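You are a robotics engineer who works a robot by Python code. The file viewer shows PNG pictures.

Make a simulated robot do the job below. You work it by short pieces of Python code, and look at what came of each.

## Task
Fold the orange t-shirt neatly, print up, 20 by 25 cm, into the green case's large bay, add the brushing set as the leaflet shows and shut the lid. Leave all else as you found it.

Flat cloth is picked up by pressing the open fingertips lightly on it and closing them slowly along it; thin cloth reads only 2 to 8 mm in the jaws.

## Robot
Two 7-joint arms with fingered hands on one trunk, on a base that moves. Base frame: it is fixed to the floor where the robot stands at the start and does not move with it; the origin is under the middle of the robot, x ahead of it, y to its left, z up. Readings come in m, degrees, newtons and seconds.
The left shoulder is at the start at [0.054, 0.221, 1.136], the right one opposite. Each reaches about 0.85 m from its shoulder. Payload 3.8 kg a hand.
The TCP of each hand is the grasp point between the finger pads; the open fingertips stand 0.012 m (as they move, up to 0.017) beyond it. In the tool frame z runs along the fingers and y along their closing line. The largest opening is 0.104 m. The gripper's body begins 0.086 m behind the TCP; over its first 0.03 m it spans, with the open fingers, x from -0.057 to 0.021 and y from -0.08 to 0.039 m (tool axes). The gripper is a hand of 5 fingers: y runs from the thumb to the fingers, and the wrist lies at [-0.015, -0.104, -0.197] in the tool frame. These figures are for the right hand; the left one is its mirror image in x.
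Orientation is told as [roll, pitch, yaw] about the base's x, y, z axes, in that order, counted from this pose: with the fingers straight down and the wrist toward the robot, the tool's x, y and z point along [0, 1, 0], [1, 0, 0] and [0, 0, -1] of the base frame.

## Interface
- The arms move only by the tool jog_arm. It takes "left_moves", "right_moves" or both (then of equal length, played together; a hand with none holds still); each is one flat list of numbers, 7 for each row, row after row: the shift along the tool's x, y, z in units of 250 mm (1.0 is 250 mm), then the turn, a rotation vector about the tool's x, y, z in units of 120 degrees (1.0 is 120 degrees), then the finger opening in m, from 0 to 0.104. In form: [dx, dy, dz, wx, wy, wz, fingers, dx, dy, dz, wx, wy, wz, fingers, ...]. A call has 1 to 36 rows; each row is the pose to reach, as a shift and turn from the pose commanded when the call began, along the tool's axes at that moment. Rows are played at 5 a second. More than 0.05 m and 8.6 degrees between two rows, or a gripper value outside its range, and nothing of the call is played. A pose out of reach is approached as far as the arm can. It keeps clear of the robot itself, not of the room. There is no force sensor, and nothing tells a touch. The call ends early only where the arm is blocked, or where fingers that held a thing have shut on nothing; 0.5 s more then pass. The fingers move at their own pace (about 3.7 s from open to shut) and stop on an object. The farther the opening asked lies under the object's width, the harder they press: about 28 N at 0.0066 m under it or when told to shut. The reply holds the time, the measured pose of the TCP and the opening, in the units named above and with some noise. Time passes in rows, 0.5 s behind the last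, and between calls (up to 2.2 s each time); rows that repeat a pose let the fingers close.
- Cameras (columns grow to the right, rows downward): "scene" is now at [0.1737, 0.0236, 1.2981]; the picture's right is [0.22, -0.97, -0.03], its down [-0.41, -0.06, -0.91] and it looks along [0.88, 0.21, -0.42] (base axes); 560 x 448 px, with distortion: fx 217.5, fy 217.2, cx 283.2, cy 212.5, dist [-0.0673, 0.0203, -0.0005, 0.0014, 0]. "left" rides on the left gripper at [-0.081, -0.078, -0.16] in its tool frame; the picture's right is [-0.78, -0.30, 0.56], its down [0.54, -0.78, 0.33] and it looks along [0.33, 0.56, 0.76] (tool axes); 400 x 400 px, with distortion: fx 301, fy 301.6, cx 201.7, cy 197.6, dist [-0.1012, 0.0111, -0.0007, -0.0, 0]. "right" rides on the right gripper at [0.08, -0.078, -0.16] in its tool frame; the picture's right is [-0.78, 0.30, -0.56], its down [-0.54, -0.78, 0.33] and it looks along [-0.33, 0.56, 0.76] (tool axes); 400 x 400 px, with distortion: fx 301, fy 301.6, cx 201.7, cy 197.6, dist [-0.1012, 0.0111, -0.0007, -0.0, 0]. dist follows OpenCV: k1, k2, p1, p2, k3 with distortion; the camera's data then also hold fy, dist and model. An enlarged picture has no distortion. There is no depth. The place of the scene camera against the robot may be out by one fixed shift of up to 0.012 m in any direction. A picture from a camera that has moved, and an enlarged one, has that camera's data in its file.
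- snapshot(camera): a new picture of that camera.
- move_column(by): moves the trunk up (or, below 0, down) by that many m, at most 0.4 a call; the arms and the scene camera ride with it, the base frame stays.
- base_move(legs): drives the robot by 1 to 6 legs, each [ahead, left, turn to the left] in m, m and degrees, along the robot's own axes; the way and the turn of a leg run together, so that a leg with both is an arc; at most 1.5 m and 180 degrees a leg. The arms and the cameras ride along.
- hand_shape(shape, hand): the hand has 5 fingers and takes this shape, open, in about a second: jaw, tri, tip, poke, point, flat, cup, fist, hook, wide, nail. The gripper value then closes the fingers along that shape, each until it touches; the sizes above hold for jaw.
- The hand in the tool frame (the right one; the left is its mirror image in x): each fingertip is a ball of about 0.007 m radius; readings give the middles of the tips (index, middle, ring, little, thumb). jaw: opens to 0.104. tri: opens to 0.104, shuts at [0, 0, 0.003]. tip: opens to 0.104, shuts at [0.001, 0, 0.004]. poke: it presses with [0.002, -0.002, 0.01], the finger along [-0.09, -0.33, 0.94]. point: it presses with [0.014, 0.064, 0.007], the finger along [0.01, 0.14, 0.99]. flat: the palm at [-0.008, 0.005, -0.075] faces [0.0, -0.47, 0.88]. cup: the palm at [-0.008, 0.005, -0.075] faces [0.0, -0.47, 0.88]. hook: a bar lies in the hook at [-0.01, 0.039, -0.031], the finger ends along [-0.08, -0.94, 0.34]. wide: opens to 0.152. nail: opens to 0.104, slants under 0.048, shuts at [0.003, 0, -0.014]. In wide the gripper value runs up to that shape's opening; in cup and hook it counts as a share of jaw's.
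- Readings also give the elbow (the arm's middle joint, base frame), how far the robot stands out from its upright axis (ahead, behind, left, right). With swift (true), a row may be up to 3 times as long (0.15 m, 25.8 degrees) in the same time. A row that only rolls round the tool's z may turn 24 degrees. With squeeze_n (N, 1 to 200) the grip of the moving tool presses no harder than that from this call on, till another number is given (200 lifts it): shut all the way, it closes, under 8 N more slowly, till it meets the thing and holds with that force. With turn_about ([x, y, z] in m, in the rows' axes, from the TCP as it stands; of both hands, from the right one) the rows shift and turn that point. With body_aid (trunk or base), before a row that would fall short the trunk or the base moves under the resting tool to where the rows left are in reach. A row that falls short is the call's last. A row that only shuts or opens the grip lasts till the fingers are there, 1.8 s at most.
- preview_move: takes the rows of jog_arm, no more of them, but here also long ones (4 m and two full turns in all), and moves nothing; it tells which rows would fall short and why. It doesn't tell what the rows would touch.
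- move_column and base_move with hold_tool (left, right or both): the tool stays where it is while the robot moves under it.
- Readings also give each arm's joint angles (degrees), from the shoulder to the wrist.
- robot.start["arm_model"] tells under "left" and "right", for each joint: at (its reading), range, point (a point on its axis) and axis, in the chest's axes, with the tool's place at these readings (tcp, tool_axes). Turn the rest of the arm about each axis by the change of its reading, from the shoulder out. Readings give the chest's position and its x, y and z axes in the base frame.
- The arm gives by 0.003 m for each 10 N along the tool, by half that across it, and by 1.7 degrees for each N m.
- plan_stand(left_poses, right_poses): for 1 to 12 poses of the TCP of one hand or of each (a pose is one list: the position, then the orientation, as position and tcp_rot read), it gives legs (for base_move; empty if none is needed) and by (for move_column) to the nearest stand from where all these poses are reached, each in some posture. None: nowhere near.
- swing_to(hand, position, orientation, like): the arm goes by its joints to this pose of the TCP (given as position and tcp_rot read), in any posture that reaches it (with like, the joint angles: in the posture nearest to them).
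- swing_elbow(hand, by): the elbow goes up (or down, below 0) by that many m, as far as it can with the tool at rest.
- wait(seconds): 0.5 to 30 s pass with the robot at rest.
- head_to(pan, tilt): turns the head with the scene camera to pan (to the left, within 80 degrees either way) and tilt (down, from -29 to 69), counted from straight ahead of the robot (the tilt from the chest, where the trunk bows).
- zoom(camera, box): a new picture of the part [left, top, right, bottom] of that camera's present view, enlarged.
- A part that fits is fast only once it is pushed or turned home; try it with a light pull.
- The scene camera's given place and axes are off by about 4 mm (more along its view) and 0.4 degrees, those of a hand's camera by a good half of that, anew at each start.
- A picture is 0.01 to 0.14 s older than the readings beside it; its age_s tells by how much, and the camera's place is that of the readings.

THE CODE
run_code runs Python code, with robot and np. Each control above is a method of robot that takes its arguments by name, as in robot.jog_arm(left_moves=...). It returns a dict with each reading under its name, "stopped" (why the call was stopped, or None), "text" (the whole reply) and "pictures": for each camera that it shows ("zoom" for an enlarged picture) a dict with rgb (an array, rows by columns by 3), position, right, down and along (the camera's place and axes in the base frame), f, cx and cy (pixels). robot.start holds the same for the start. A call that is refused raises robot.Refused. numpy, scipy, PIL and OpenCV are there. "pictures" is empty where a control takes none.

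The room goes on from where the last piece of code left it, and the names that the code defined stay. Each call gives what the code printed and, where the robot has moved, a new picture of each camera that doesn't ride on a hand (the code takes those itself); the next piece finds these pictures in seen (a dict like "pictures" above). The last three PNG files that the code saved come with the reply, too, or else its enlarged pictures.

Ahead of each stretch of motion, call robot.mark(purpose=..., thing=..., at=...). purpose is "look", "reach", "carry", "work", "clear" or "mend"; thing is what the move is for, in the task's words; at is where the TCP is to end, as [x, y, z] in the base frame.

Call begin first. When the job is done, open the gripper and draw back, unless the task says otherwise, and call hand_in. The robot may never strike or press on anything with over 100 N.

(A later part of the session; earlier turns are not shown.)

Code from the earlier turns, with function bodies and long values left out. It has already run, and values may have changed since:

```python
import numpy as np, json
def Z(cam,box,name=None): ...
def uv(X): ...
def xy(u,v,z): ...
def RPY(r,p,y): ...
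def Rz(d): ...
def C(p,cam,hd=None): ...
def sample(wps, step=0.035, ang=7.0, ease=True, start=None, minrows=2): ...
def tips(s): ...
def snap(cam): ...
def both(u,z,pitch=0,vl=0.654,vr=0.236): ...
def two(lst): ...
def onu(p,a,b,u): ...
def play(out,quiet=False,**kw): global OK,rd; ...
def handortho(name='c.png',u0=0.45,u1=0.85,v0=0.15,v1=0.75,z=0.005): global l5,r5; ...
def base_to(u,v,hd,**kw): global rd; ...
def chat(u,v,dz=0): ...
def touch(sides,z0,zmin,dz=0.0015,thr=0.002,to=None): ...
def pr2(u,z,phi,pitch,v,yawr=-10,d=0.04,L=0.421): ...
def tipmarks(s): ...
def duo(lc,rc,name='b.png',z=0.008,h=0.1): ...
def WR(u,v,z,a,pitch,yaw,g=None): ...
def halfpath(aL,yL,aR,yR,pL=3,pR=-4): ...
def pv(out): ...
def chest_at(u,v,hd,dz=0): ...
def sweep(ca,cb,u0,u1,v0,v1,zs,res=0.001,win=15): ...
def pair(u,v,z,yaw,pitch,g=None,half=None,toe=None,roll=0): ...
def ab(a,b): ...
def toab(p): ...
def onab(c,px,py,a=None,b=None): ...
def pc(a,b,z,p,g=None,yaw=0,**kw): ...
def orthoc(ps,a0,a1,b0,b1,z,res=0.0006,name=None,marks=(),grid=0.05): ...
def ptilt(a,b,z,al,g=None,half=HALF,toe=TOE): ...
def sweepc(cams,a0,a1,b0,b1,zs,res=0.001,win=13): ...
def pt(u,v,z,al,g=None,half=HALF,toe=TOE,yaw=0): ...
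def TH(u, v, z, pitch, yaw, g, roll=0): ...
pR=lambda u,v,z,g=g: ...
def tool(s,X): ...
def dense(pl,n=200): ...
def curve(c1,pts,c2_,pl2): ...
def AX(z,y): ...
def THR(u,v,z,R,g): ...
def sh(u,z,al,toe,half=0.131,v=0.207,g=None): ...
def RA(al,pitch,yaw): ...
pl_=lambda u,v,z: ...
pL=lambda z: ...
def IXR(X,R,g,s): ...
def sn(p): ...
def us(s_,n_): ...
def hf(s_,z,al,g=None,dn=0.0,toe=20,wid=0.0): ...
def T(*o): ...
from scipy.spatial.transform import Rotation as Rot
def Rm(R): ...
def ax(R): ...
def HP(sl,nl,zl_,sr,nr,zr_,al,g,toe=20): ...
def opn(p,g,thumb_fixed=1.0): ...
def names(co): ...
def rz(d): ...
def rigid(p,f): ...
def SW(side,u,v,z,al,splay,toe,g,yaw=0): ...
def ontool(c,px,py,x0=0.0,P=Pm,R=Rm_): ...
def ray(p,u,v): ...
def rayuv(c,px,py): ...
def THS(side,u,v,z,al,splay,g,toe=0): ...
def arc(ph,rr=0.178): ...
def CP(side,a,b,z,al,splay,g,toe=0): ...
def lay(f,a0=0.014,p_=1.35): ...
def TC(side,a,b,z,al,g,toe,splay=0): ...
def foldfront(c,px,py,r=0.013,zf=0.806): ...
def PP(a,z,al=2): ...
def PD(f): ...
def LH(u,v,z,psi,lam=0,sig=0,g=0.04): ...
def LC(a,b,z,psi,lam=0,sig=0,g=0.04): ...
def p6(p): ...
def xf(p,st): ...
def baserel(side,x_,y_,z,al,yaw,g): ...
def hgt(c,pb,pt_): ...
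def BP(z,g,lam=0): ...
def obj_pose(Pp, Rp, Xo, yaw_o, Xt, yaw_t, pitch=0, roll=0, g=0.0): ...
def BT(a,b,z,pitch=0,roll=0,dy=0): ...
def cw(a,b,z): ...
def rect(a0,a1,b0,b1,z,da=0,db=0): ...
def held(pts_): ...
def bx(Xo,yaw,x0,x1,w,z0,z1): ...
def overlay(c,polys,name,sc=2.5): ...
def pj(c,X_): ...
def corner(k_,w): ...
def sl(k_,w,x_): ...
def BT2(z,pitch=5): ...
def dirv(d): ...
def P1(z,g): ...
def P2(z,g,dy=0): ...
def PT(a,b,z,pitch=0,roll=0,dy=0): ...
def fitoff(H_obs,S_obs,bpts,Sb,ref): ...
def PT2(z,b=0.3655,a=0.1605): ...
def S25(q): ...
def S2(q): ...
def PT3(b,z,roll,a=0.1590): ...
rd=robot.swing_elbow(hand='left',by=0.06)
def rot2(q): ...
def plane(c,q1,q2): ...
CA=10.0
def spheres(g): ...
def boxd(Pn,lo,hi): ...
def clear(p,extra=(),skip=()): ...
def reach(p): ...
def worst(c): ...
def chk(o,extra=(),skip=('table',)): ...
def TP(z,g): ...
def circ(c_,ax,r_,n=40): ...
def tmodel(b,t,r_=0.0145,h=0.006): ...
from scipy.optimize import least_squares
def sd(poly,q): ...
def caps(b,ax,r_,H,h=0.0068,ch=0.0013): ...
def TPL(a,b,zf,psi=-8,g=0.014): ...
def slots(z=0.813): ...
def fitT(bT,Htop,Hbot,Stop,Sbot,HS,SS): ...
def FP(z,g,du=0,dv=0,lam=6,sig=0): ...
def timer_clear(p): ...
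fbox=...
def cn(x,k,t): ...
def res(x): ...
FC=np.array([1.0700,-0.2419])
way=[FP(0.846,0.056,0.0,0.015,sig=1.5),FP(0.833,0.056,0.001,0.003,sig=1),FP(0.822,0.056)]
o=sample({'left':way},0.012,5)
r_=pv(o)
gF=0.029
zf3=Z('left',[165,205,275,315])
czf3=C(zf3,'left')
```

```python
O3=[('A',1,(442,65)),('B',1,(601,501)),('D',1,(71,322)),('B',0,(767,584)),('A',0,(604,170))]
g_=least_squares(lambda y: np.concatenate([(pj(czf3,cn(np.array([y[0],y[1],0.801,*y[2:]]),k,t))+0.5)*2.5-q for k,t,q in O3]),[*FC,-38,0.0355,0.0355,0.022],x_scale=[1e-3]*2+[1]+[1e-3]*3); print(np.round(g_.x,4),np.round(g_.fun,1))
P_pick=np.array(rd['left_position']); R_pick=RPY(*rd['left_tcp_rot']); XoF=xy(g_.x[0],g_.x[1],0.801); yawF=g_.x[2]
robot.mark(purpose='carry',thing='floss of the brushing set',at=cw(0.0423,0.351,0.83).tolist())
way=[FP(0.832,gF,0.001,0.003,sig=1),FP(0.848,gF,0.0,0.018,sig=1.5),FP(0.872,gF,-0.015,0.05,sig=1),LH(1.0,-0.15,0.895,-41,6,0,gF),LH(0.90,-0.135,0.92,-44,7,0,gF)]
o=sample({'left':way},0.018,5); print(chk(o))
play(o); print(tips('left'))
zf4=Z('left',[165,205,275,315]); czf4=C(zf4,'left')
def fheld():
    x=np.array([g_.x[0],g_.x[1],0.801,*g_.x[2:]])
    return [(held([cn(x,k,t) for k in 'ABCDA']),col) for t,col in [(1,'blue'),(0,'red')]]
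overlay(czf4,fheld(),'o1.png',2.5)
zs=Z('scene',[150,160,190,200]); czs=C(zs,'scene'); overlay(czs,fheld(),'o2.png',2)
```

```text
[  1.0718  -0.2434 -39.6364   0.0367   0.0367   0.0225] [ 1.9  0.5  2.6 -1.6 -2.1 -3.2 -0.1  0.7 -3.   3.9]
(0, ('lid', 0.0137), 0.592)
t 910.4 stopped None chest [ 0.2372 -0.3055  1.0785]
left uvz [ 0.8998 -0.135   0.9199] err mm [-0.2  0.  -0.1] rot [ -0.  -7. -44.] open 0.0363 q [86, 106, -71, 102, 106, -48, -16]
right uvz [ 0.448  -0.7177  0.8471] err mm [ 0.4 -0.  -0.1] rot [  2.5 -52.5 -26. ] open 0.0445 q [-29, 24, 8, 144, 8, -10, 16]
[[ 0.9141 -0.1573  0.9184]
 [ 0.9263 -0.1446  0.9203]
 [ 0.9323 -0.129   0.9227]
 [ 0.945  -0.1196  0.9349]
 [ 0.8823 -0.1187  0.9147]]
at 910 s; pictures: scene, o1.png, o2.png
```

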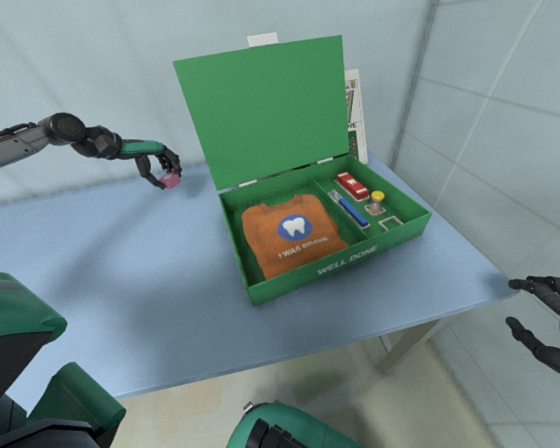

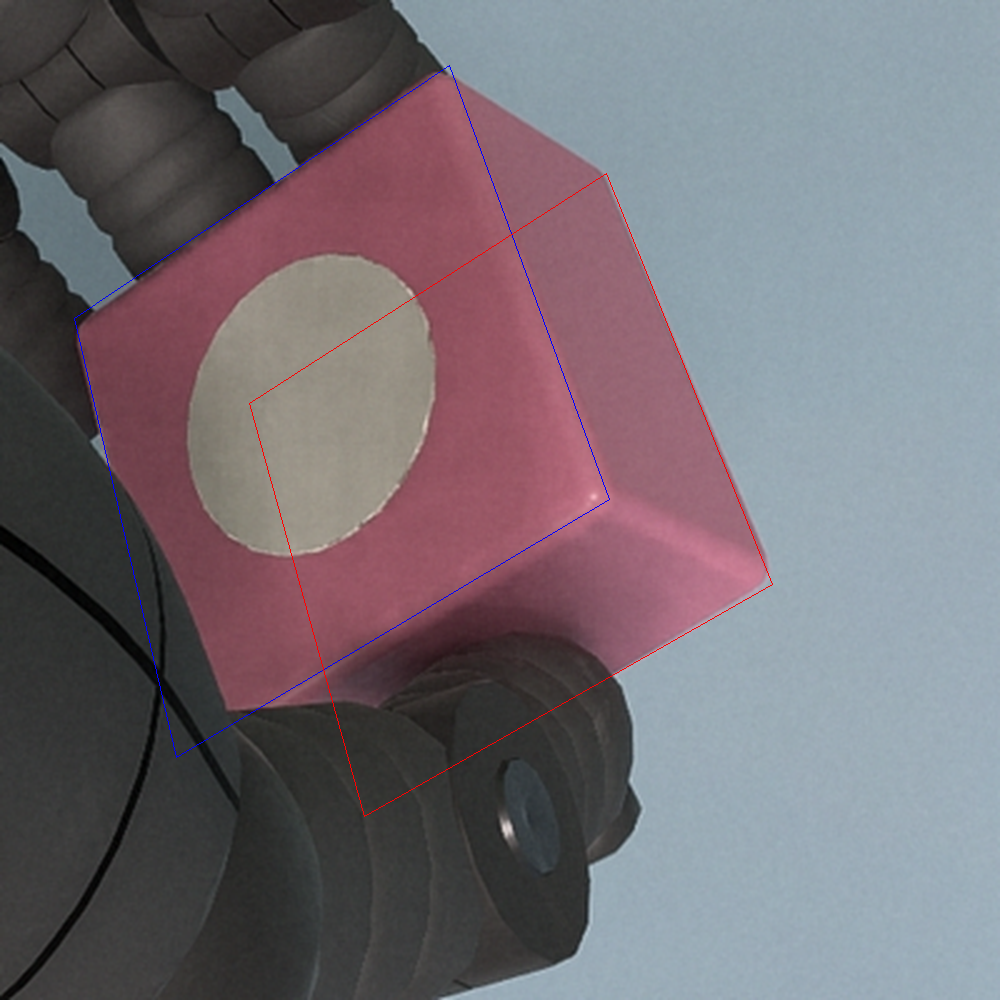

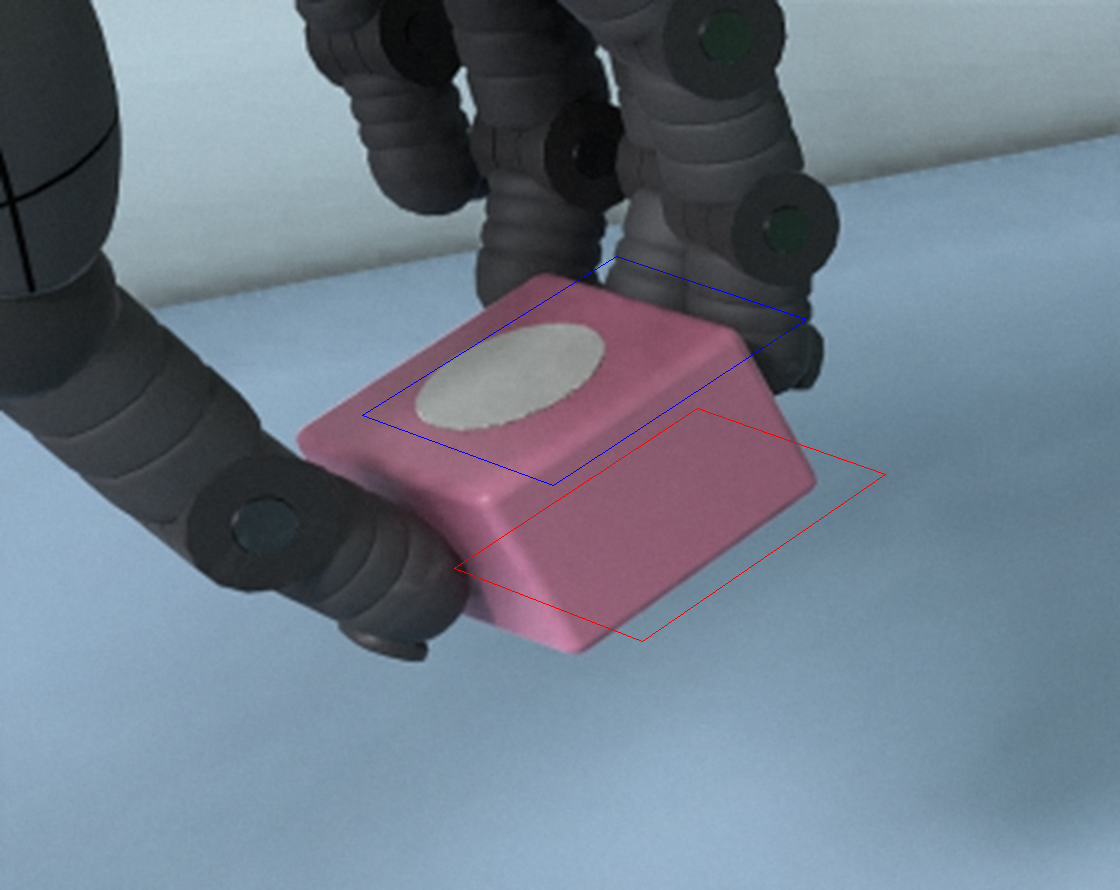

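```python
Pn=np.array(rd['left_position']); Rn=RPY(*rd['left_tcp_rot'])
TT=(np.array(rd['left_fingertips']).reshape(-1,3)-Pn)@Rn; print(np.round(TT,4))
S0=spheres(0.036); print(np.round(S0[[0,5,10,14,17],:3],4))
spheres0=spheres
def spheresF(g):
    S=spheres0(0.036).copy(); dg=(g-0.036)/2
    for ids,wts,k in [([0,1,2,3],[1,1,.8,.4],0),([5,6,7,8],[1,1,.8,.4],1),([10,11,12],[1,1,.8],2),([14,15],[1,.7],3),([17,18,19,20],[1,1,.7,.3],4)]:
        d=TT[k]-spheres0(0.036)[ids[0],:3]; d[1]+=dg*(1 if k<4 else -1)
        for i,w_ in zip(ids,wts): S[i,:3]+=d*w_
    return S
spheres=spheresF
WF=0.0362
def FPL(a,bl,zl,roll,pitch=0,g=gF,yaw=0):
    # bl,zl: place of the middle of the floss's lower left edge
    r_=np.radians(roll); Xt=cw(a,bl+WF/2*np.cos(r_),zl+WF/2*np.sin(r_))
    return obj_pose(P_pick,R_pick,XoF,yawF+90,Xt,CA+yaw,pitch,-roll,g)
for roll in (18,20,22):
  for pitch in (0,4,7):
    p=FPL(0.0447,0.3403,0.8075+WF/2*np.sin(np.radians(pitch)),roll,pitch,0.036)
    c_=clear(p,(),('table',)); print(roll,pitch,{k:round(v,4) for k,v in c_.items() if v<0.03},timer_clear(p),round(reach(p),3),np.round(toab(uv(p[0])[:2]),4),round(p[0][2],4))
way=[LH(0.79,-0.17,0.95,-50,9,0,gF),LC(0.11,0.08,0.95,-70,13,0,gF),FPL(0.046,0.25,0.90,15,3),FPL(0.0447,0.325,0.865,20,4),FPL(0.0447,0.337,0.835,20,4)]
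o=sample({'left':way},0.028,5)
for p in o['left']:
    pp=[p[0],p[1],0.036]; print(np.round(toab(uv(p[0])[:2]),3),round(p[0][2],3),worst(clear(pp,(),('table',))),timer_clear(pp),round(reach(p),3))
print(pv(o))
```

```text
[[-0.5073 -0.8631  0.8162]
 [-0.4999 -0.8475  0.82  ]
 [-0.4991 -0.8314  0.8251]
 [-0.4888 -0.8205  0.8384]
 [-0.5502 -0.8376  0.8216]]
[[-0.006  0.025  0.004]
 [ 0.011  0.025  0.004]
 [ 0.028  0.025  0.   ]
 [ 0.043  0.025 -0.012]
 [ 0.    -0.025  0.003]]
18 0 {} (0.0473, 13) 0.432 [0.0423 0.3487] 0.8303
18 4 {} (0.053, 13) 0.426 [0.0411 0.3487] 0.8314
18 7 {'front': 0.027} (0.0573, 13) 0.422 [0.0403 0.3487] 0.8321
20 0 {} (0.048, 13) 0.429 [0.0423 0.3479] 0.8306
20 4 {'front': 0.0291} (0.0537, 13) 0.423 [0.0412 0.3479] 0.8316
20 7 {'front': 0.0259} (0.0579, 13) 0.419 [0.0403 0.3479] 0.8324
22 0 {} (0.0487, 13) 0.426 [0.0423 0.3471] 0.8308
22 4 {'front': 0.0281} (0.0543, 13) 0.42 [0.0412 0.3471] 0.8319
22 7 {'front': 0.0249} (0.0586, 13) 0.417 [0.0403 0.347 ] 0.8326
[ 0.345 -0.115] 0.923 ('lid', 0.0828) (0.5055, 4) 0.428
[ 0.322 -0.117] 0.93 ('lid', 0.0856) (0.4994, 4) 0.408
[ 0.293 -0.117] 0.939 ('lid', 0.0947) (0.4911, 4) 0.383
[ 0.267 -0.113] 0.946 ('lid', 0.1012) (0.4816, 4) 0.36
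[ 0.246 -0.105] 0.95 ('lid', 0.1059) (0.4693, 4) 0.341
[ 0.231 -0.09 ] 0.95 ('lid', 0.1053) (0.4532, 4) 0.327
[ 0.216 -0.073] 0.95 ('lid', 0.1039) (0.4343, 4) 0.313
[ 0.199 -0.053] 0.95 ('lid', 0.1053) (0.4135, 4) 0.299
[ 0.183 -0.031] 0.95 ('lid', 0.1093) (0.3914, 4) 0.286
[ 0.166 -0.008] 0.95 ('lid', 0.1189) (0.3688, 4) 0.274
[0.149 0.017] 0.95 ('lid', 0.1332) (0.3464, 4) 0.266
[0.134 0.041] 0.95 ('left', 0.1422) (0.3248, 4) 0.26
[0.119 0.065] 0.95 ('left', 0.142) (0.3046, 4) 0.258
[0.105 0.088] 0.95 ('left', 0.1444) (0.2859, 9) 0.259
[0.093 0.112] 0.949 ('left', 0.1482) (0.2665, 9) 0.264
[0.082 0.137] 0.946 ('front', 0.1491) (0.2468, 9) 0.272
[0.072 0.162] 0.943 ('front', 0.1419) (0.2273, 9) 0.283
[0.063 0.188] 0.938 ('front', 0.1344) (0.2084, 9) 0.297
[0.055 0.214] 0.933 ('front', 0.1267) (0.1907, 9) 0.313
[0.048 0.238] 0.928 ('front', 0.1188) (0.1746, 9) 0.33
[0.042 0.262] 0.921 ('front', 0.1108) (0.1593, 13) 0.348
[0.04  0.289] 0.913 ('front', 0.1003) (0.1424, 13) 0.366
[0.04  0.316] 0.901 ('front', 0.0876) (0.1239, 13) 0.386
[0.041 0.334] 0.886 ('front', 0.0722) (0.1058, 13) 0.401
[0.041 0.342] 0.868 ('front', 0.0562) (0.0874, 13) 0.411
[0.041 0.345] 0.858 ('front', 0.0479) (0.0777, 13) 0.415
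every row is in reach
at 910 s; pictures: scene
```

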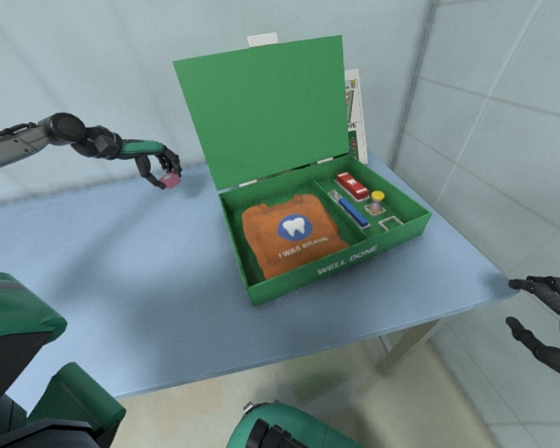

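```python
TT=np.array(rd['left_fingertips']).reshape(-1,3); print(TT)
for roll in (18,20,22):
  for pitch in (0,4,7):
    p=FPL(0.0447,0.3403,0.8075+WF/2*np.sin(np.radians(pitch)),roll,pitch,0.036)
    c_=clear(p,(),('table',)); print(roll,pitch,{k:round(v,4) for k,v in c_.items() if v<0.03},timer_clear(p),round(reach(p),3),np.round(toab(uv(p[0])[:2]),4),round(p[0][2],4))
for p in o['left']:
    pp=[p[0],p[1],0.036]; print(np.round(toab(uv(p[0])[:2]),3),round(p[0][2],3),worst(clear(pp,(),('table',))),timer_clear(pp),round(reach(p),3))
```

```text
[[-0.0061  0.0255  0.0046]
 [ 0.0115  0.0256  0.0027]
 [ 0.0269  0.0194 -0.0004]
 [ 0.0425  0.0235 -0.0122]
 [-0.0004 -0.0243  0.0023]]
18 0 {'front': 0.0251, 'right': 0.0088, 'div': 0.0194, 'brush': 0.013} (0.0048, 14) 0.432 [0.0423 0.3487] 0.8303
18 4 {'front': 0.0211, 'right': 0.0095, 'div': 0.02, 'brush': 0.0143} (0.0074, 14) 0.426 [0.0411 0.3487] 0.8314
18 7 {'front': 0.0182, 'right': 0.0098, 'div': 0.0203, 'brush': 0.0153} (0.0095, 14) 0.422 [0.0403 0.3487] 0.8321
20 0 {'front': 0.0251, 'right': 0.0114, 'div': 0.0173, 'shirt': 0.0272, 'brush': 0.0127} (0.0043, 14) 0.429 [0.0423 0.3479] 0.8306
20 4 {'front': 0.0211, 'right': 0.0114, 'div': 0.0179, 'shirt': 0.0279, 'brush': 0.0139} (0.007, 14) 0.423 [0.0412 0.3479] 0.8316
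20 7 {'front': 0.0182, 'right': 0.0114, 'div': 0.0182, 'shirt': 0.0282, 'brush': 0.0148} (0.0092, 14) 0.419 [0.0403 0.3479] 0.8324
22 0 {'front': 0.0251, 'right': 0.0131, 'div': 0.015, 'shirt': 0.0244, 'brush': 0.0126} (0.004, 14) 0.426 [0.0423 0.3471] 0.8308
22 4 {'front': 0.0211, 'right': 0.0131, 'div': 0.0158, 'shirt': 0.025, 'brush': 0.0136} (0.0067, 14) 0.42 [0.0412 0.3471] 0.8319
22 7 {'front': 0.0182, 'right': 0.0131, 'div': 0.0162, 'shirt': 0.0254, 'brush': 0.0144} (0.0089, 14) 0.417 [0.0403 0.347 ] 0.8326
[ 0.345 -0.115] 0.923 ('lid', 0.0795) (0.4914, 1) 0.428
[ 0.322 -0.117] 0.93 ('lid', 0.0778) (0.4833, 1) 0.408
[ 0.293 -0.117] 0.939 ('lid', 0.0765) (0.4724, 1) 0.383
[ 0.267 -0.113] 0.946 ('lid', 0.0779) (0.4605, 1) 0.36
[ 0.246 -0.105] 0.95 ('lid', 0.08) (0.4462, 1) 0.341
[ 0.231 -0.09 ] 0.95 ('lid', 0.0795) (0.4284, 0) 0.327
[ 0.216 -0.073] 0.95 ('lid', 0.0828) (0.4075, 0) 0.313
[ 0.199 -0.053] 0.95 ('left', 0.0762) (0.3845, 0) 0.299
[ 0.183 -0.031] 0.95 ('left', 0.0715) (0.3599, 0) 0.286
[ 0.166 -0.008] 0.95 ('left', 0.0702) (0.3345, 0) 0.274
[0.149 0.017] 0.95 ('left', 0.0641) (0.3091, 0) 0.266
[0.134 0.041] 0.95 ('left', 0.0652) (0.2843, 0) 0.26
[0.119 0.065] 0.95 ('left', 0.0734) (0.2607, 0) 0.258
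[0.105 0.088] 0.95 ('left', 0.0862) (0.2388, 0) 0.259
[0.093 0.112] 0.949 ('shirt', 0.0924) (0.2169, 0) 0.264
[0.082 0.137] 0.946 ('shirt', 0.0895) (0.1949, 0) 0.272
[0.072 0.162] 0.943 ('front', 0.0835) (0.1732, 0) 0.283
[0.063 0.188] 0.938 ('front', 0.0747) (0.1516, 5) 0.297
[0.055 0.214] 0.933 ('front', 0.0662) (0.1304, 5) 0.313
[0.048 0.238] 0.928 ('front', 0.0581) (0.1114, 5) 0.33
[0.042 0.262] 0.921 ('front', 0.0502) (0.094, 10) 0.348
[0.04  0.289] 0.913 ('front', 0.0429) (0.0745, 10) 0.366
[0.04  0.316] 0.901 ('front', 0.0376) (0.0552, 10) 0.386
[0.041 0.334] 0.886 ('front', 0.0325) (0.0395, 10) 0.401
[0.041 0.342] 0.868 ('right', 0.0238) (0.0268, 10) 0.411
[0.041 0.345] 0.858 ('right', 0.0174) (0.019, 14) 0.415
at 910 s; pictures: none, as the robot has not moved
```

```python
way=[LH(0.79,-0.17,0.95,-50,9,0,gF),LC(0.11,0.08,0.95,-70,13,0,gF),FPL(0.047,0.24,0.905,15,3),FPL(0.046,0.315,0.878,19,4)]
o=sample({'left':way},0.028,5); print(chk(o))
play(o); print(rd['left_elbow'],uv(np.array(rd['left_elbow'])))
cl=snap('left'); cl_h=C(cl,'left')
overlay(cl_h,slots()+fheld(),'o1.png',2.5)
zs=Z('scene',[335,170,415,240]); cs_h=C(zs,'scene'); overlay(cs_h,slots()+fheld(),'o2.png',2)
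```

```text
(23, ('front', 0.0397), 0.428)
t 915.6 stopped None chest [ 0.2371 -0.3056  1.0787]
left uvz [ 0.6729 -0.6219  0.9   ] err mm [-0.2  0.3 -0.7] rot [  4.9 -24.4 -83.9] open 0.0357 q [80, 45, -69, 113, 50, -43, 25]
right uvz [ 0.448  -0.7178  0.8471] err mm [ 0.5 -0.2 -0.1] rot [  2.6 -52.5 -26. ] open 0.0445 q [-29, 24, 8, 144, 8, -10, 16]
[0.68, 0.109, 0.9881] [ 0.6778 -0.1219  0.9881]
at 916 s; pictures: scene, o1.png, o2.png
```

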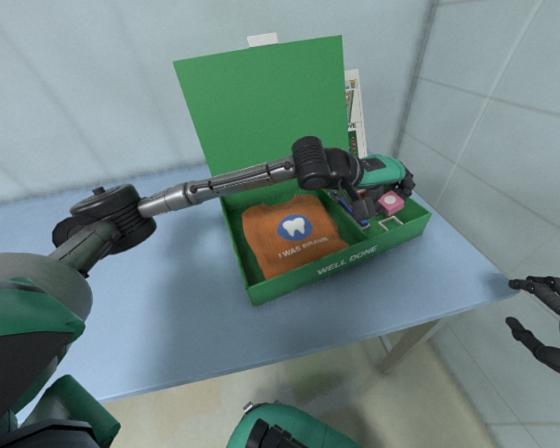

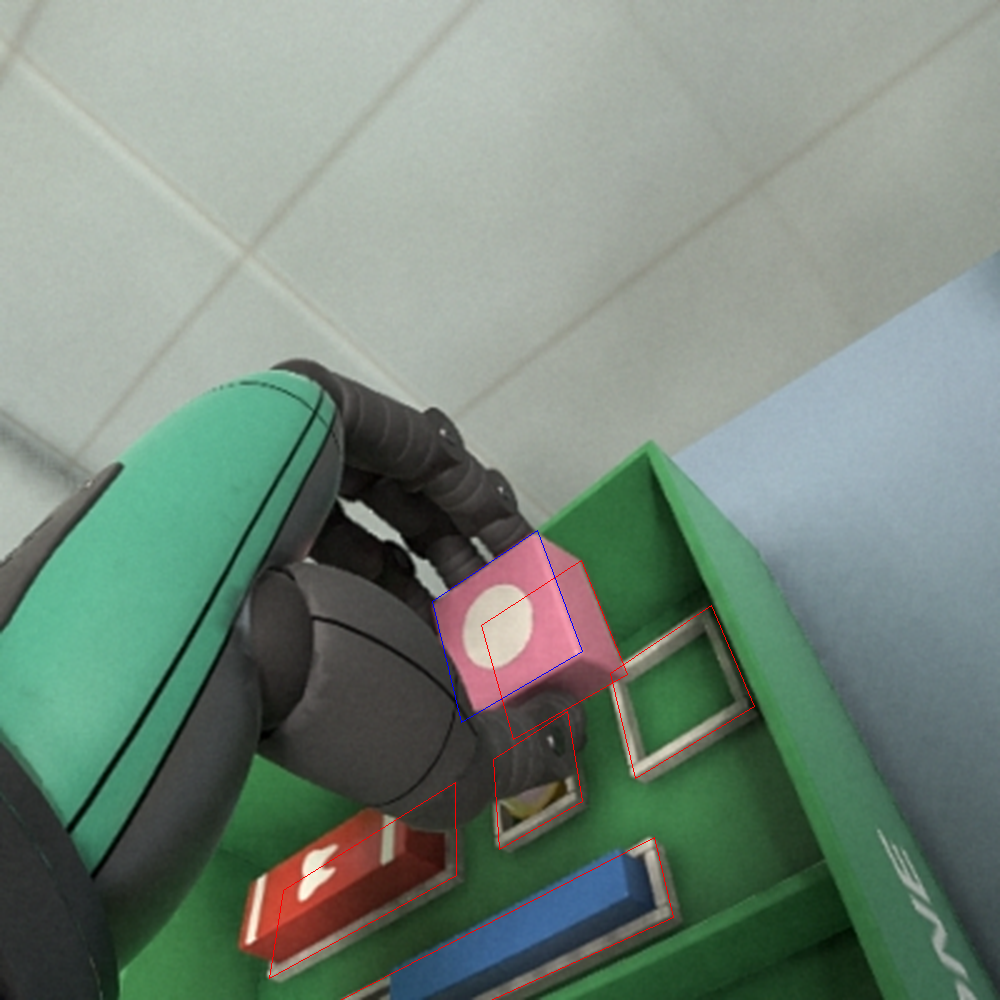

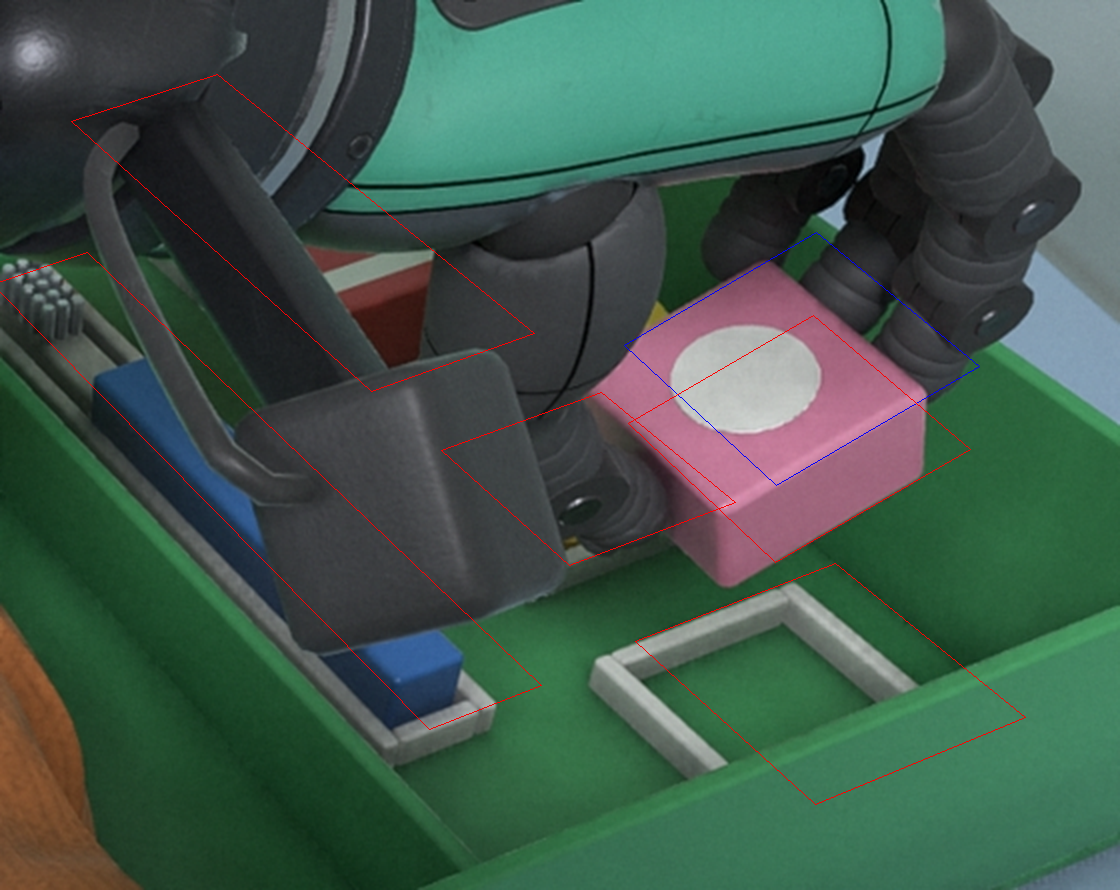

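```python
zl=Z('left',[165,190,315,340]); czl=C(zl,'left'); overlay(czl,[],'o1.png',2.5)
zs=Z('scene',[368,185,416,237]); czs=C(zs,'scene'); overlay(czs,[],'o2.png',2)
```

```text
at 916 s; pictures: o1.png, o2.png
```

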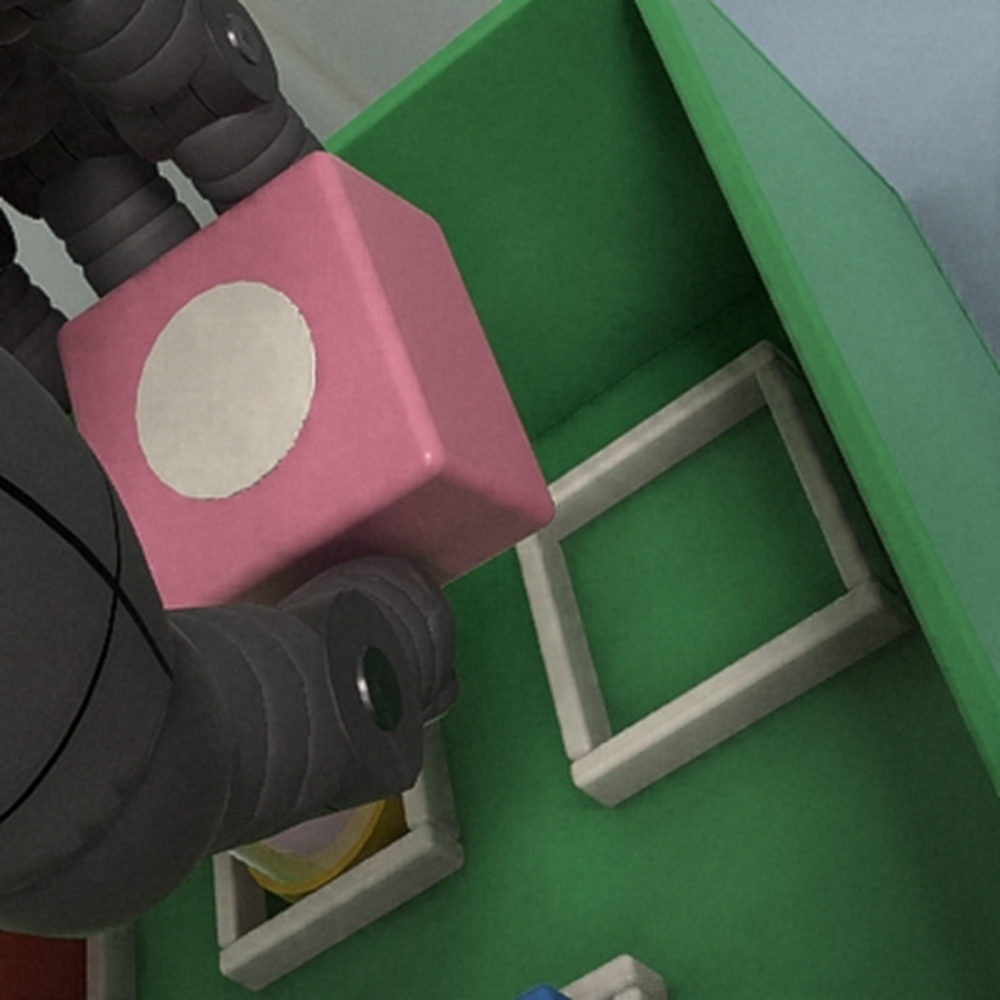

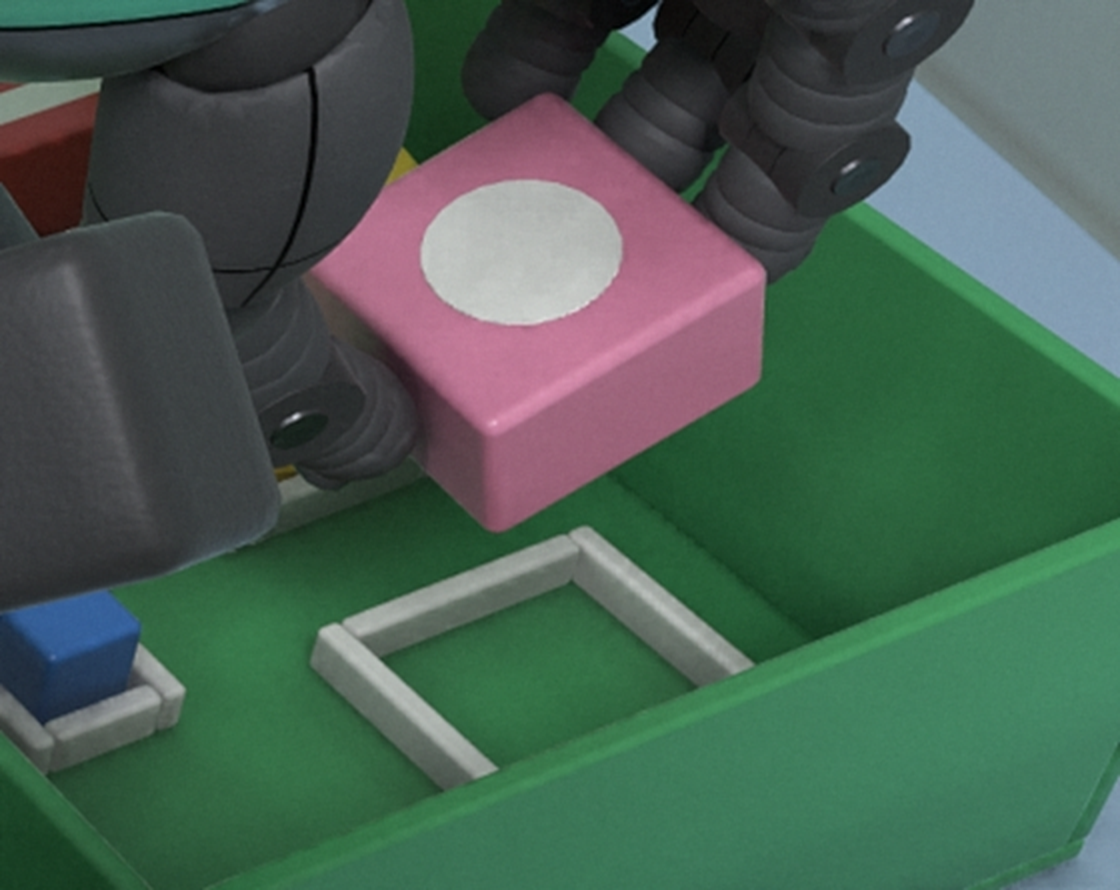

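```python
def fitF(HFo,SFo,HSo,SSo):
    Pn=np.array(rd['left_position']); Rn=RPY(*rd['left_tcp_rot'])
    def fc(x,k,t):
        X=cn(np.array([g_.x[0],g_.x[1],0.801,yawF,x[6],x[6],x[7]]),k,t); X=XoF+Rot.from_rotvec(x[3:6]).apply(X-XoF)+x[:3]
        return Pn+Rn@(R_pick.T@(X-P_pick))
    def scn(x,k):
        i,j,t,kind=k; th=np.radians(x[11])
        if kind=='T': da,db=0.066+i*0.0197,-0.0003+j*0.0197
        else: w_=x[12]-(x[13] if kind=='i' else 0); da,db=i*w_,j*w_
        return cw(0.0447+x[8]+da+th*db,0.359+x[9]+db-th*da,0.806+x[10]+t*0.0066)
    def res(x):
        r_=[]
        for c_,sc,off,A,B in [(czl,2.5,np.zeros(2),HFo,HSo),(czs,2,x[14:16],SFo,SSo)]:
            for k,t,q in A: r_+=list((pj(c_,fc(x,k,t))+0.5)*sc+off-q)
            for k,q in B: r_+=list((pj(c_,scn(x,k))+0.5)*sc+off-q)
        r_+=list(x[:3]*1500)+list(x[3:6]*60)
        return np.array(r_)
    f_=least_squares(res,[0]*6+[0.0365,0.0225,0,0,0,0,0.0235,0.0033,-60,30],x_scale=[1e-3]*3+[0.02]*3+[1e-3]*5+[1,1e-3,1e-3,5,5])
    x=f_.x; print(np.round(x,4)); print(np.round(f_.fun,1))
    print('slot centre',np.round([0.0447+x[8],0.359+x[9],0.806+x[10]],4),'inner',round(2*(x[12]-x[13]),4),'yaw',round(x[11],2))
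    for k in 'BCAD':
        X=fc(x,k,0); print(k,'rel slot a,b,z',np.round(np.r_[toab(uv(X)[:2]),X[2]]-[0.0447+x[8],0.359+x[9],0.806+x[10]],4))
    return x
HFo=[('A',1,(324,147)),('B',1,(433,464)),('D',1,(55,333)),('B',0,(557,516)),('A',0,(433,217))]
SFo=[('D',1,(552,91)),('A',1,(768,267)),('B',1,(491,433)),('A',0,(762,382)),('B',0,(495,537))]
HSo=[((-1,1,1,'o'),(765,338)),((-1,-1,1,'o'),(884,598)),((1,-1,1,'o'),(575,783)),((1,-1,0,'o'),(611,808)),((1,1,0,'i'),(562,541)),((-1,1,0,'i'),(766,402)),((1,-1,1,'T'),(222,968)),((1,-1,0,'T'),(252,991)),((-1,-1,0,'T'),(464,862))]
SSo=[((1,-1,1,'o'),(319,629)),((1,1,1,'o'),(589,524)),((1,-1,0,'o'),(310,666)),((1,1,0,'i'),(572,579))]
xF=fitF(HFo,SFo,HSo,SSo)
```

```text
[ -0.0011  -0.       0.0014  -0.032   -0.0019  -0.0072   0.0366   0.0219
   0.0018   0.0026  -0.0004   0.4131   0.0237   0.0046 -55.8206  35.1198]
[-3.4  0.   4.2  2.4 -0.1 -1.2  0.8  4.4  3.6  1.6 -1.5 -2.8 -4.5 -1.7
 -2.7  1.1 -7.7 -2.6  0.3 -1.6  7.1 -3.   0.3  4.3  2.2 -1.2  1.8 -1.
 -0.8  1.5  1.   1.   2.7 -4.5  1.1 -3.2  2.7 -3.9 -0.1  1.9 -4.7  1.5
 -0.7 -2.6 -1.1  8.2 -1.7 -0.1  2.  -1.9 -0.1 -0.4]
slot centre [0.0465 0.3616 0.8056] inner 0.0382 yaw 0.41
B rel slot a,b,z [-0.0185 -0.0491  0.0715]
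C rel slot a,b,z [ 0.018  -0.0479  0.0732]
A rel slot a,b,z [-0.0202 -0.0147  0.0837]
D rel slot a,b,z [ 0.0163 -0.0135  0.0853]
at 916 s; pictures: none, as the robot has not moved
```

```python
aF,blF=0.0471,0.3452
way=[FPL(0.0468,0.335,0.860,20,4,yaw=1),FPL(aF,blF-0.001,0.838,20,4,yaw=2),FPL(aF,blF,0.820,20,4,yaw=2)]
o=sample({'left':way},0.013,4)
for p in o['left']:
    pp=[p[0]-(cw(0.0018,0.0026,0)-cw(0,0,0)),p[1],0.036]; print(worst(clear(pp,(),('table',))),timer_clear(pp))
play(o); print(uv(np.array(rd['left_elbow'])))
zl=Z('left',[165,190,315,340]); czl=C(zl,'left'); overlay(czl,[],'o1.png',2.5)
zs=Z('scene',[368,185,416,237]); czs=C(zs,'scene'); overlay(czs,[],'o2.png',2)
```

```text
('front', 0.0369) (0.0512, 10)
('front', 0.0356) (0.0457, 10)
('front', 0.0327) (0.0386, 10)
('right', 0.0239) (0.0317, 10)
('right', 0.0172) (0.0255, 10)
('right', 0.0118) (0.0167, 14)
('right', 0.0094) (0.0106, 14)
('right', 0.0093) (0.0084, 14)
t 917.7 stopped None chest [ 0.237  -0.3056  1.0787]
left uvz [ 0.6797 -0.6518  0.8421] err mm [ 0.4 -0.3 -0.8] rot [  4.8 -25.5 -81.5] open 0.0365 q [73, 38, -70, 105, 38, -39, 28]
right uvz [ 0.4479 -0.7178  0.8471] err mm [ 0.4 -0.1 -0.1] rot [  2.6 -52.5 -26. ] open 0.0445 q [-29, 24, 8, 144, 8, -10, 16]
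[ 0.667  -0.1467  0.9531]
at 918 s; pictures: scene, o1.png, o2.png
```

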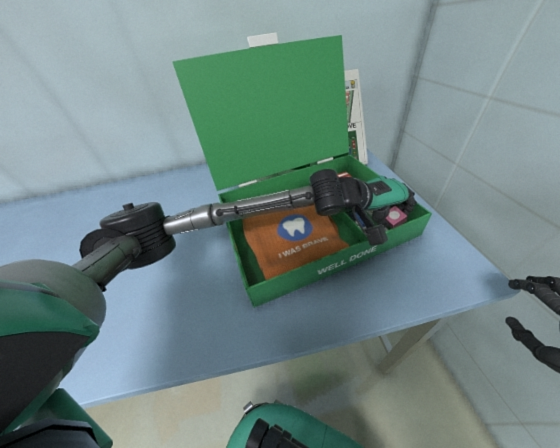

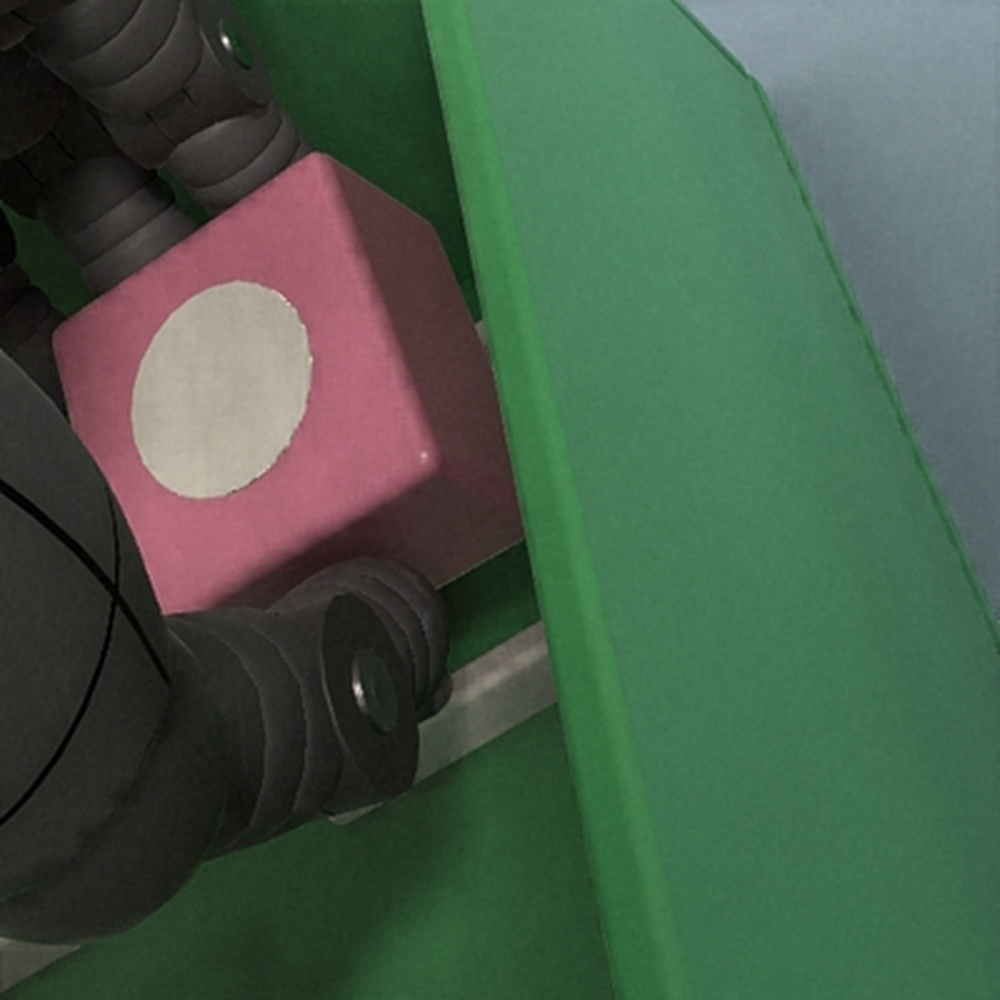

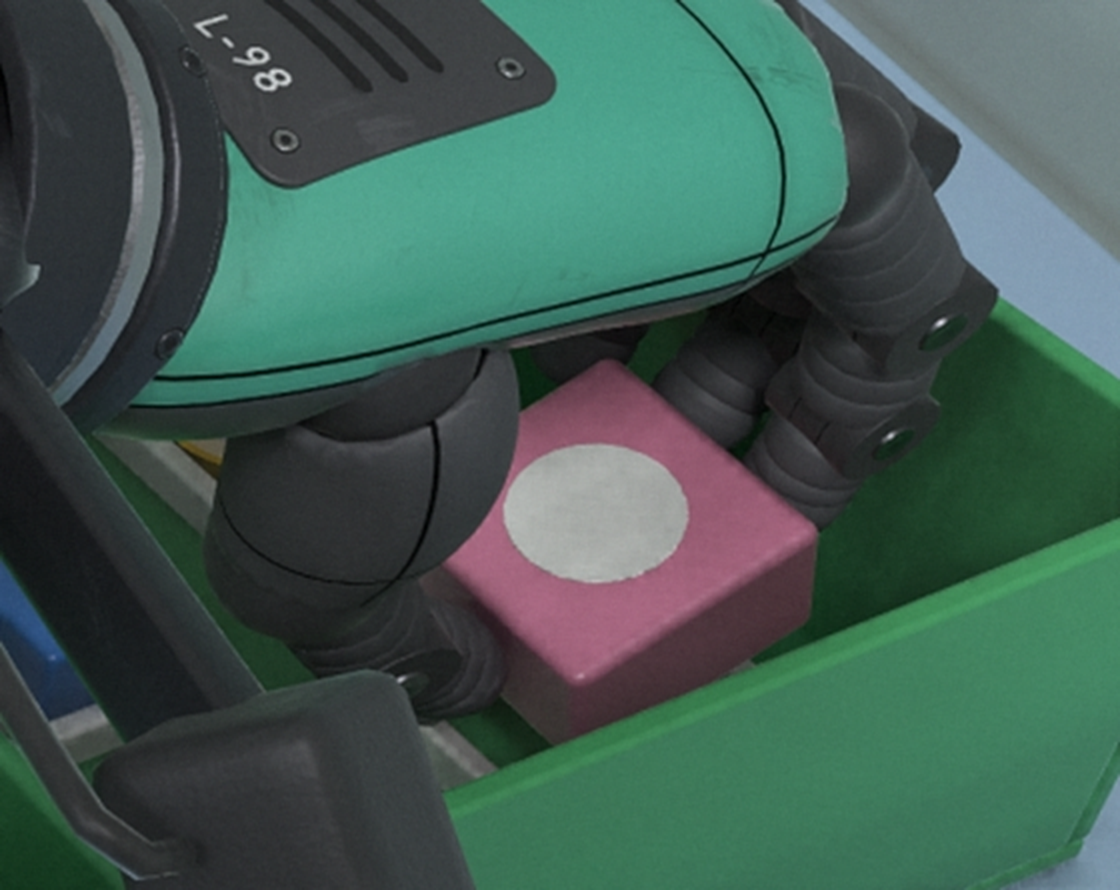

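```python
def modelF(x):
    Pn=np.array(rd['left_position']); Rn=RPY(*rd['left_tcp_rot'])
    def fc(k,t):
        X=cn(np.array([g_.x[0],g_.x[1],0.801,yawF,x[6],x[6],x[7]]),k,t); X=XoF+Rot.from_rotvec(x[3:6]).apply(X-XoF)+x[:3]
        return Pn+Rn@(R_pick.T@(X-P_pick))
    def scn(i,j,t,w_):
        th=np.radians(x[11]); da,db=i*w_,j*w_; return cw(0.0447+x[8]+da+th*db,0.359+x[9]+db-th*da,0.806+x[10]+t*0.0066)
    sq=[(1,1),(1,-1),(-1,-1),(-1,1),(1,1)]
    for k in 'BCAD':
        X=fc(k,0); print(k,np.round(np.r_[toab(uv(X)[:2]),X[2]]-[0.0447+x[8],0.359+x[9],0.806+x[10]],4))
    return [([fc(k,1) for k in 'ABCDA'],'blue'),([fc(k,0) for k in 'ABCDA'],'cyan'),([scn(i,j,1,x[12]) for i,j in sq],'red'),([scn(i,j,0,x[12]) for i,j in sq],'yellow'),([scn(i,j,1,x[12]-0.004) for i,j in sq],'red')]
M=modelF(xF); overlay(czl,M,'o1.png',2.5)
c2=dict(czs); c2['cx']=czs['cx']+xF[14]/2; c2['cy']=czs['cy']+xF[15]/2; overlay(c2,M,'o2.png',2)
```

```text
B [-0.0178 -0.0175  0.0135]
C [ 0.0187 -0.0178  0.015 ]
A [-0.018   0.0167  0.0263]
D [0.0185 0.0164 0.0279]
at 918 s; pictures: o1.png, o2.png
```

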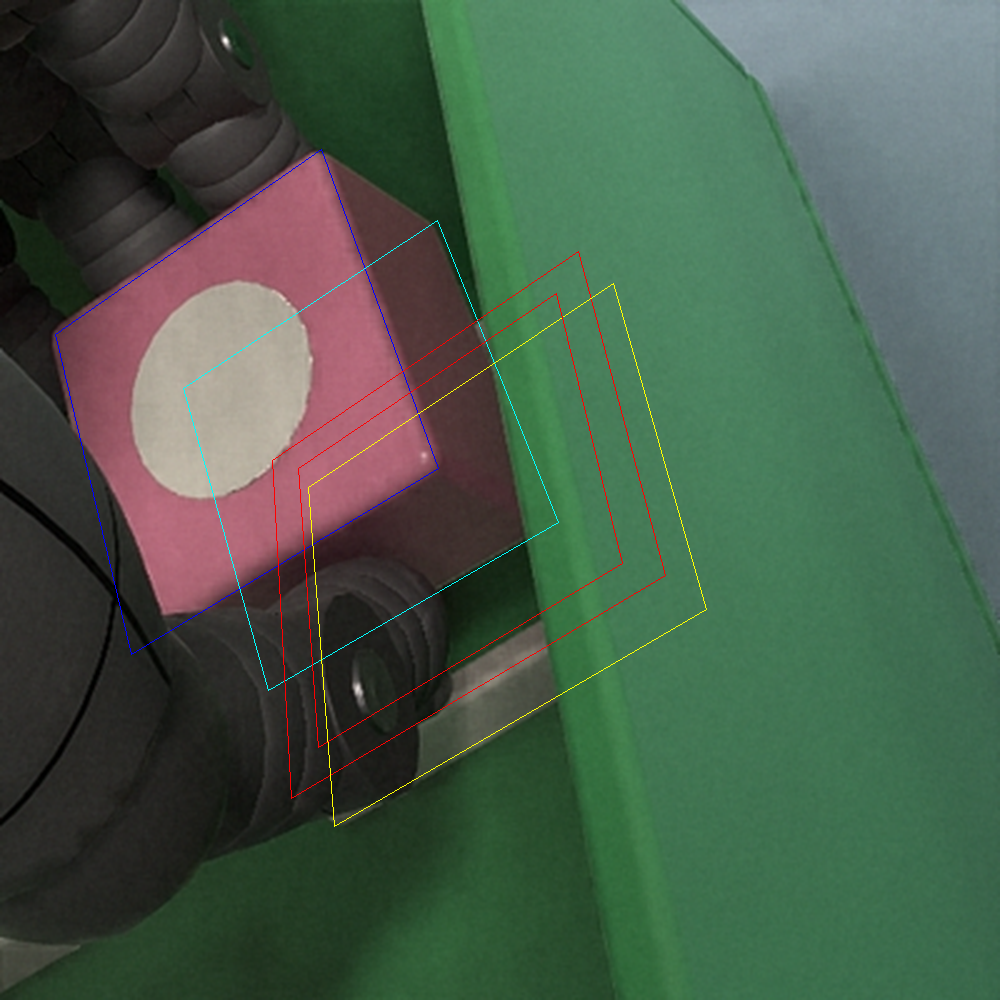

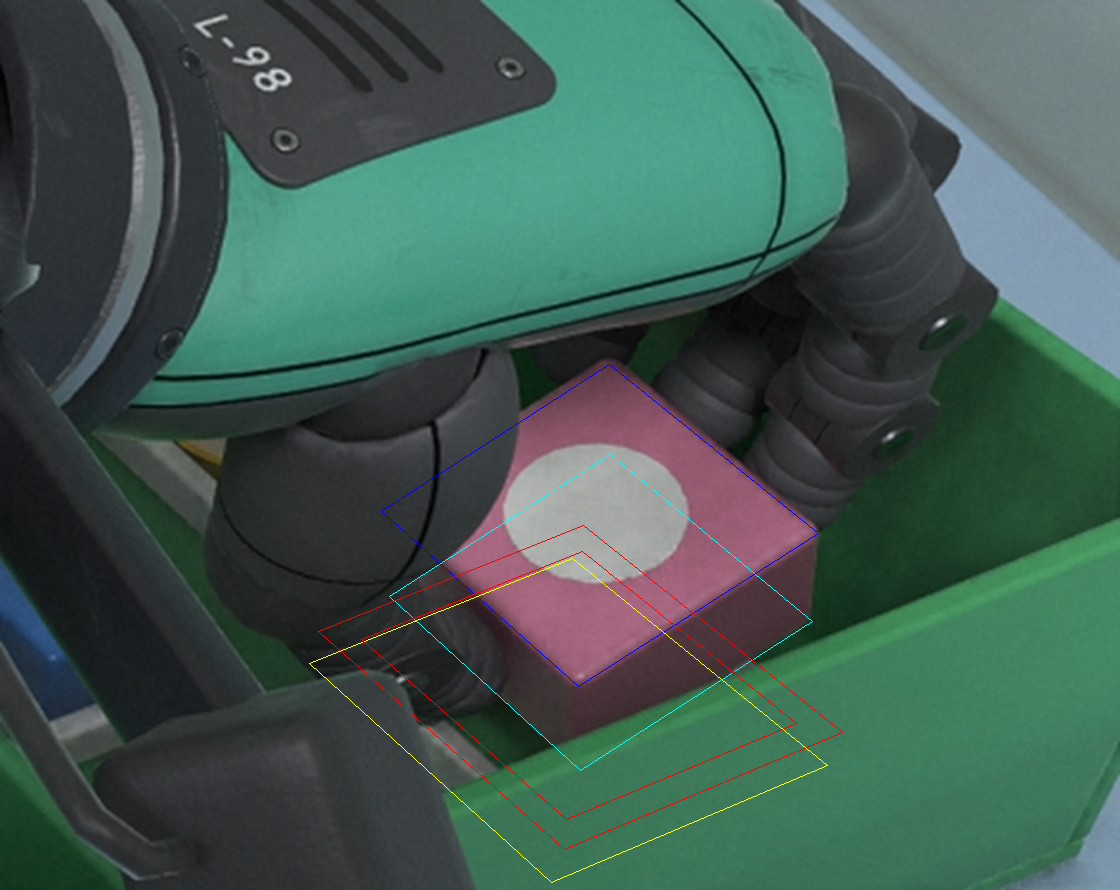

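```python
aF-=0.0003; blF-=0.0007
o=sample({'left':[FPL(aF,blF,0.8082,20,3.5,yaw=2)]},0.004,4); play(o)
M=modelF(xF)
zl=Z('left',[165,190,315,340]); czl=C(zl,'left'); overlay(czl,M,'o1.png',2.5)
zs=Z('scene',[368,185,416,237]); czs=C(zs,'scene'); overlay(czs,[],'o2.png',2)
```

```text
t 919.1 stopped None chest [ 0.2368 -0.305   1.0789]
left uvz [ 0.6792 -0.6501  0.8336] err mm [0.2 0.7 2.5] rot [  4.4 -25.5 -81.4] open 0.0372 q [72, 38, -70, 105, 37, -38, 28]
right uvz [ 0.4478 -0.7174  0.8471] err mm [ 0.2  0.3 -0.1] rot [  2.5 -52.6 -26. ] open 0.0445 q [-29, 24, 8, 144, 8, -10, 16]
B [-0.0181 -0.0192  0.005 ]
C [ 0.0185 -0.0195  0.0064]
A [-0.0183  0.015   0.0179]
D [0.0183 0.0147 0.0192]
at 920 s; pictures: scene, o1.png, o2.png
```

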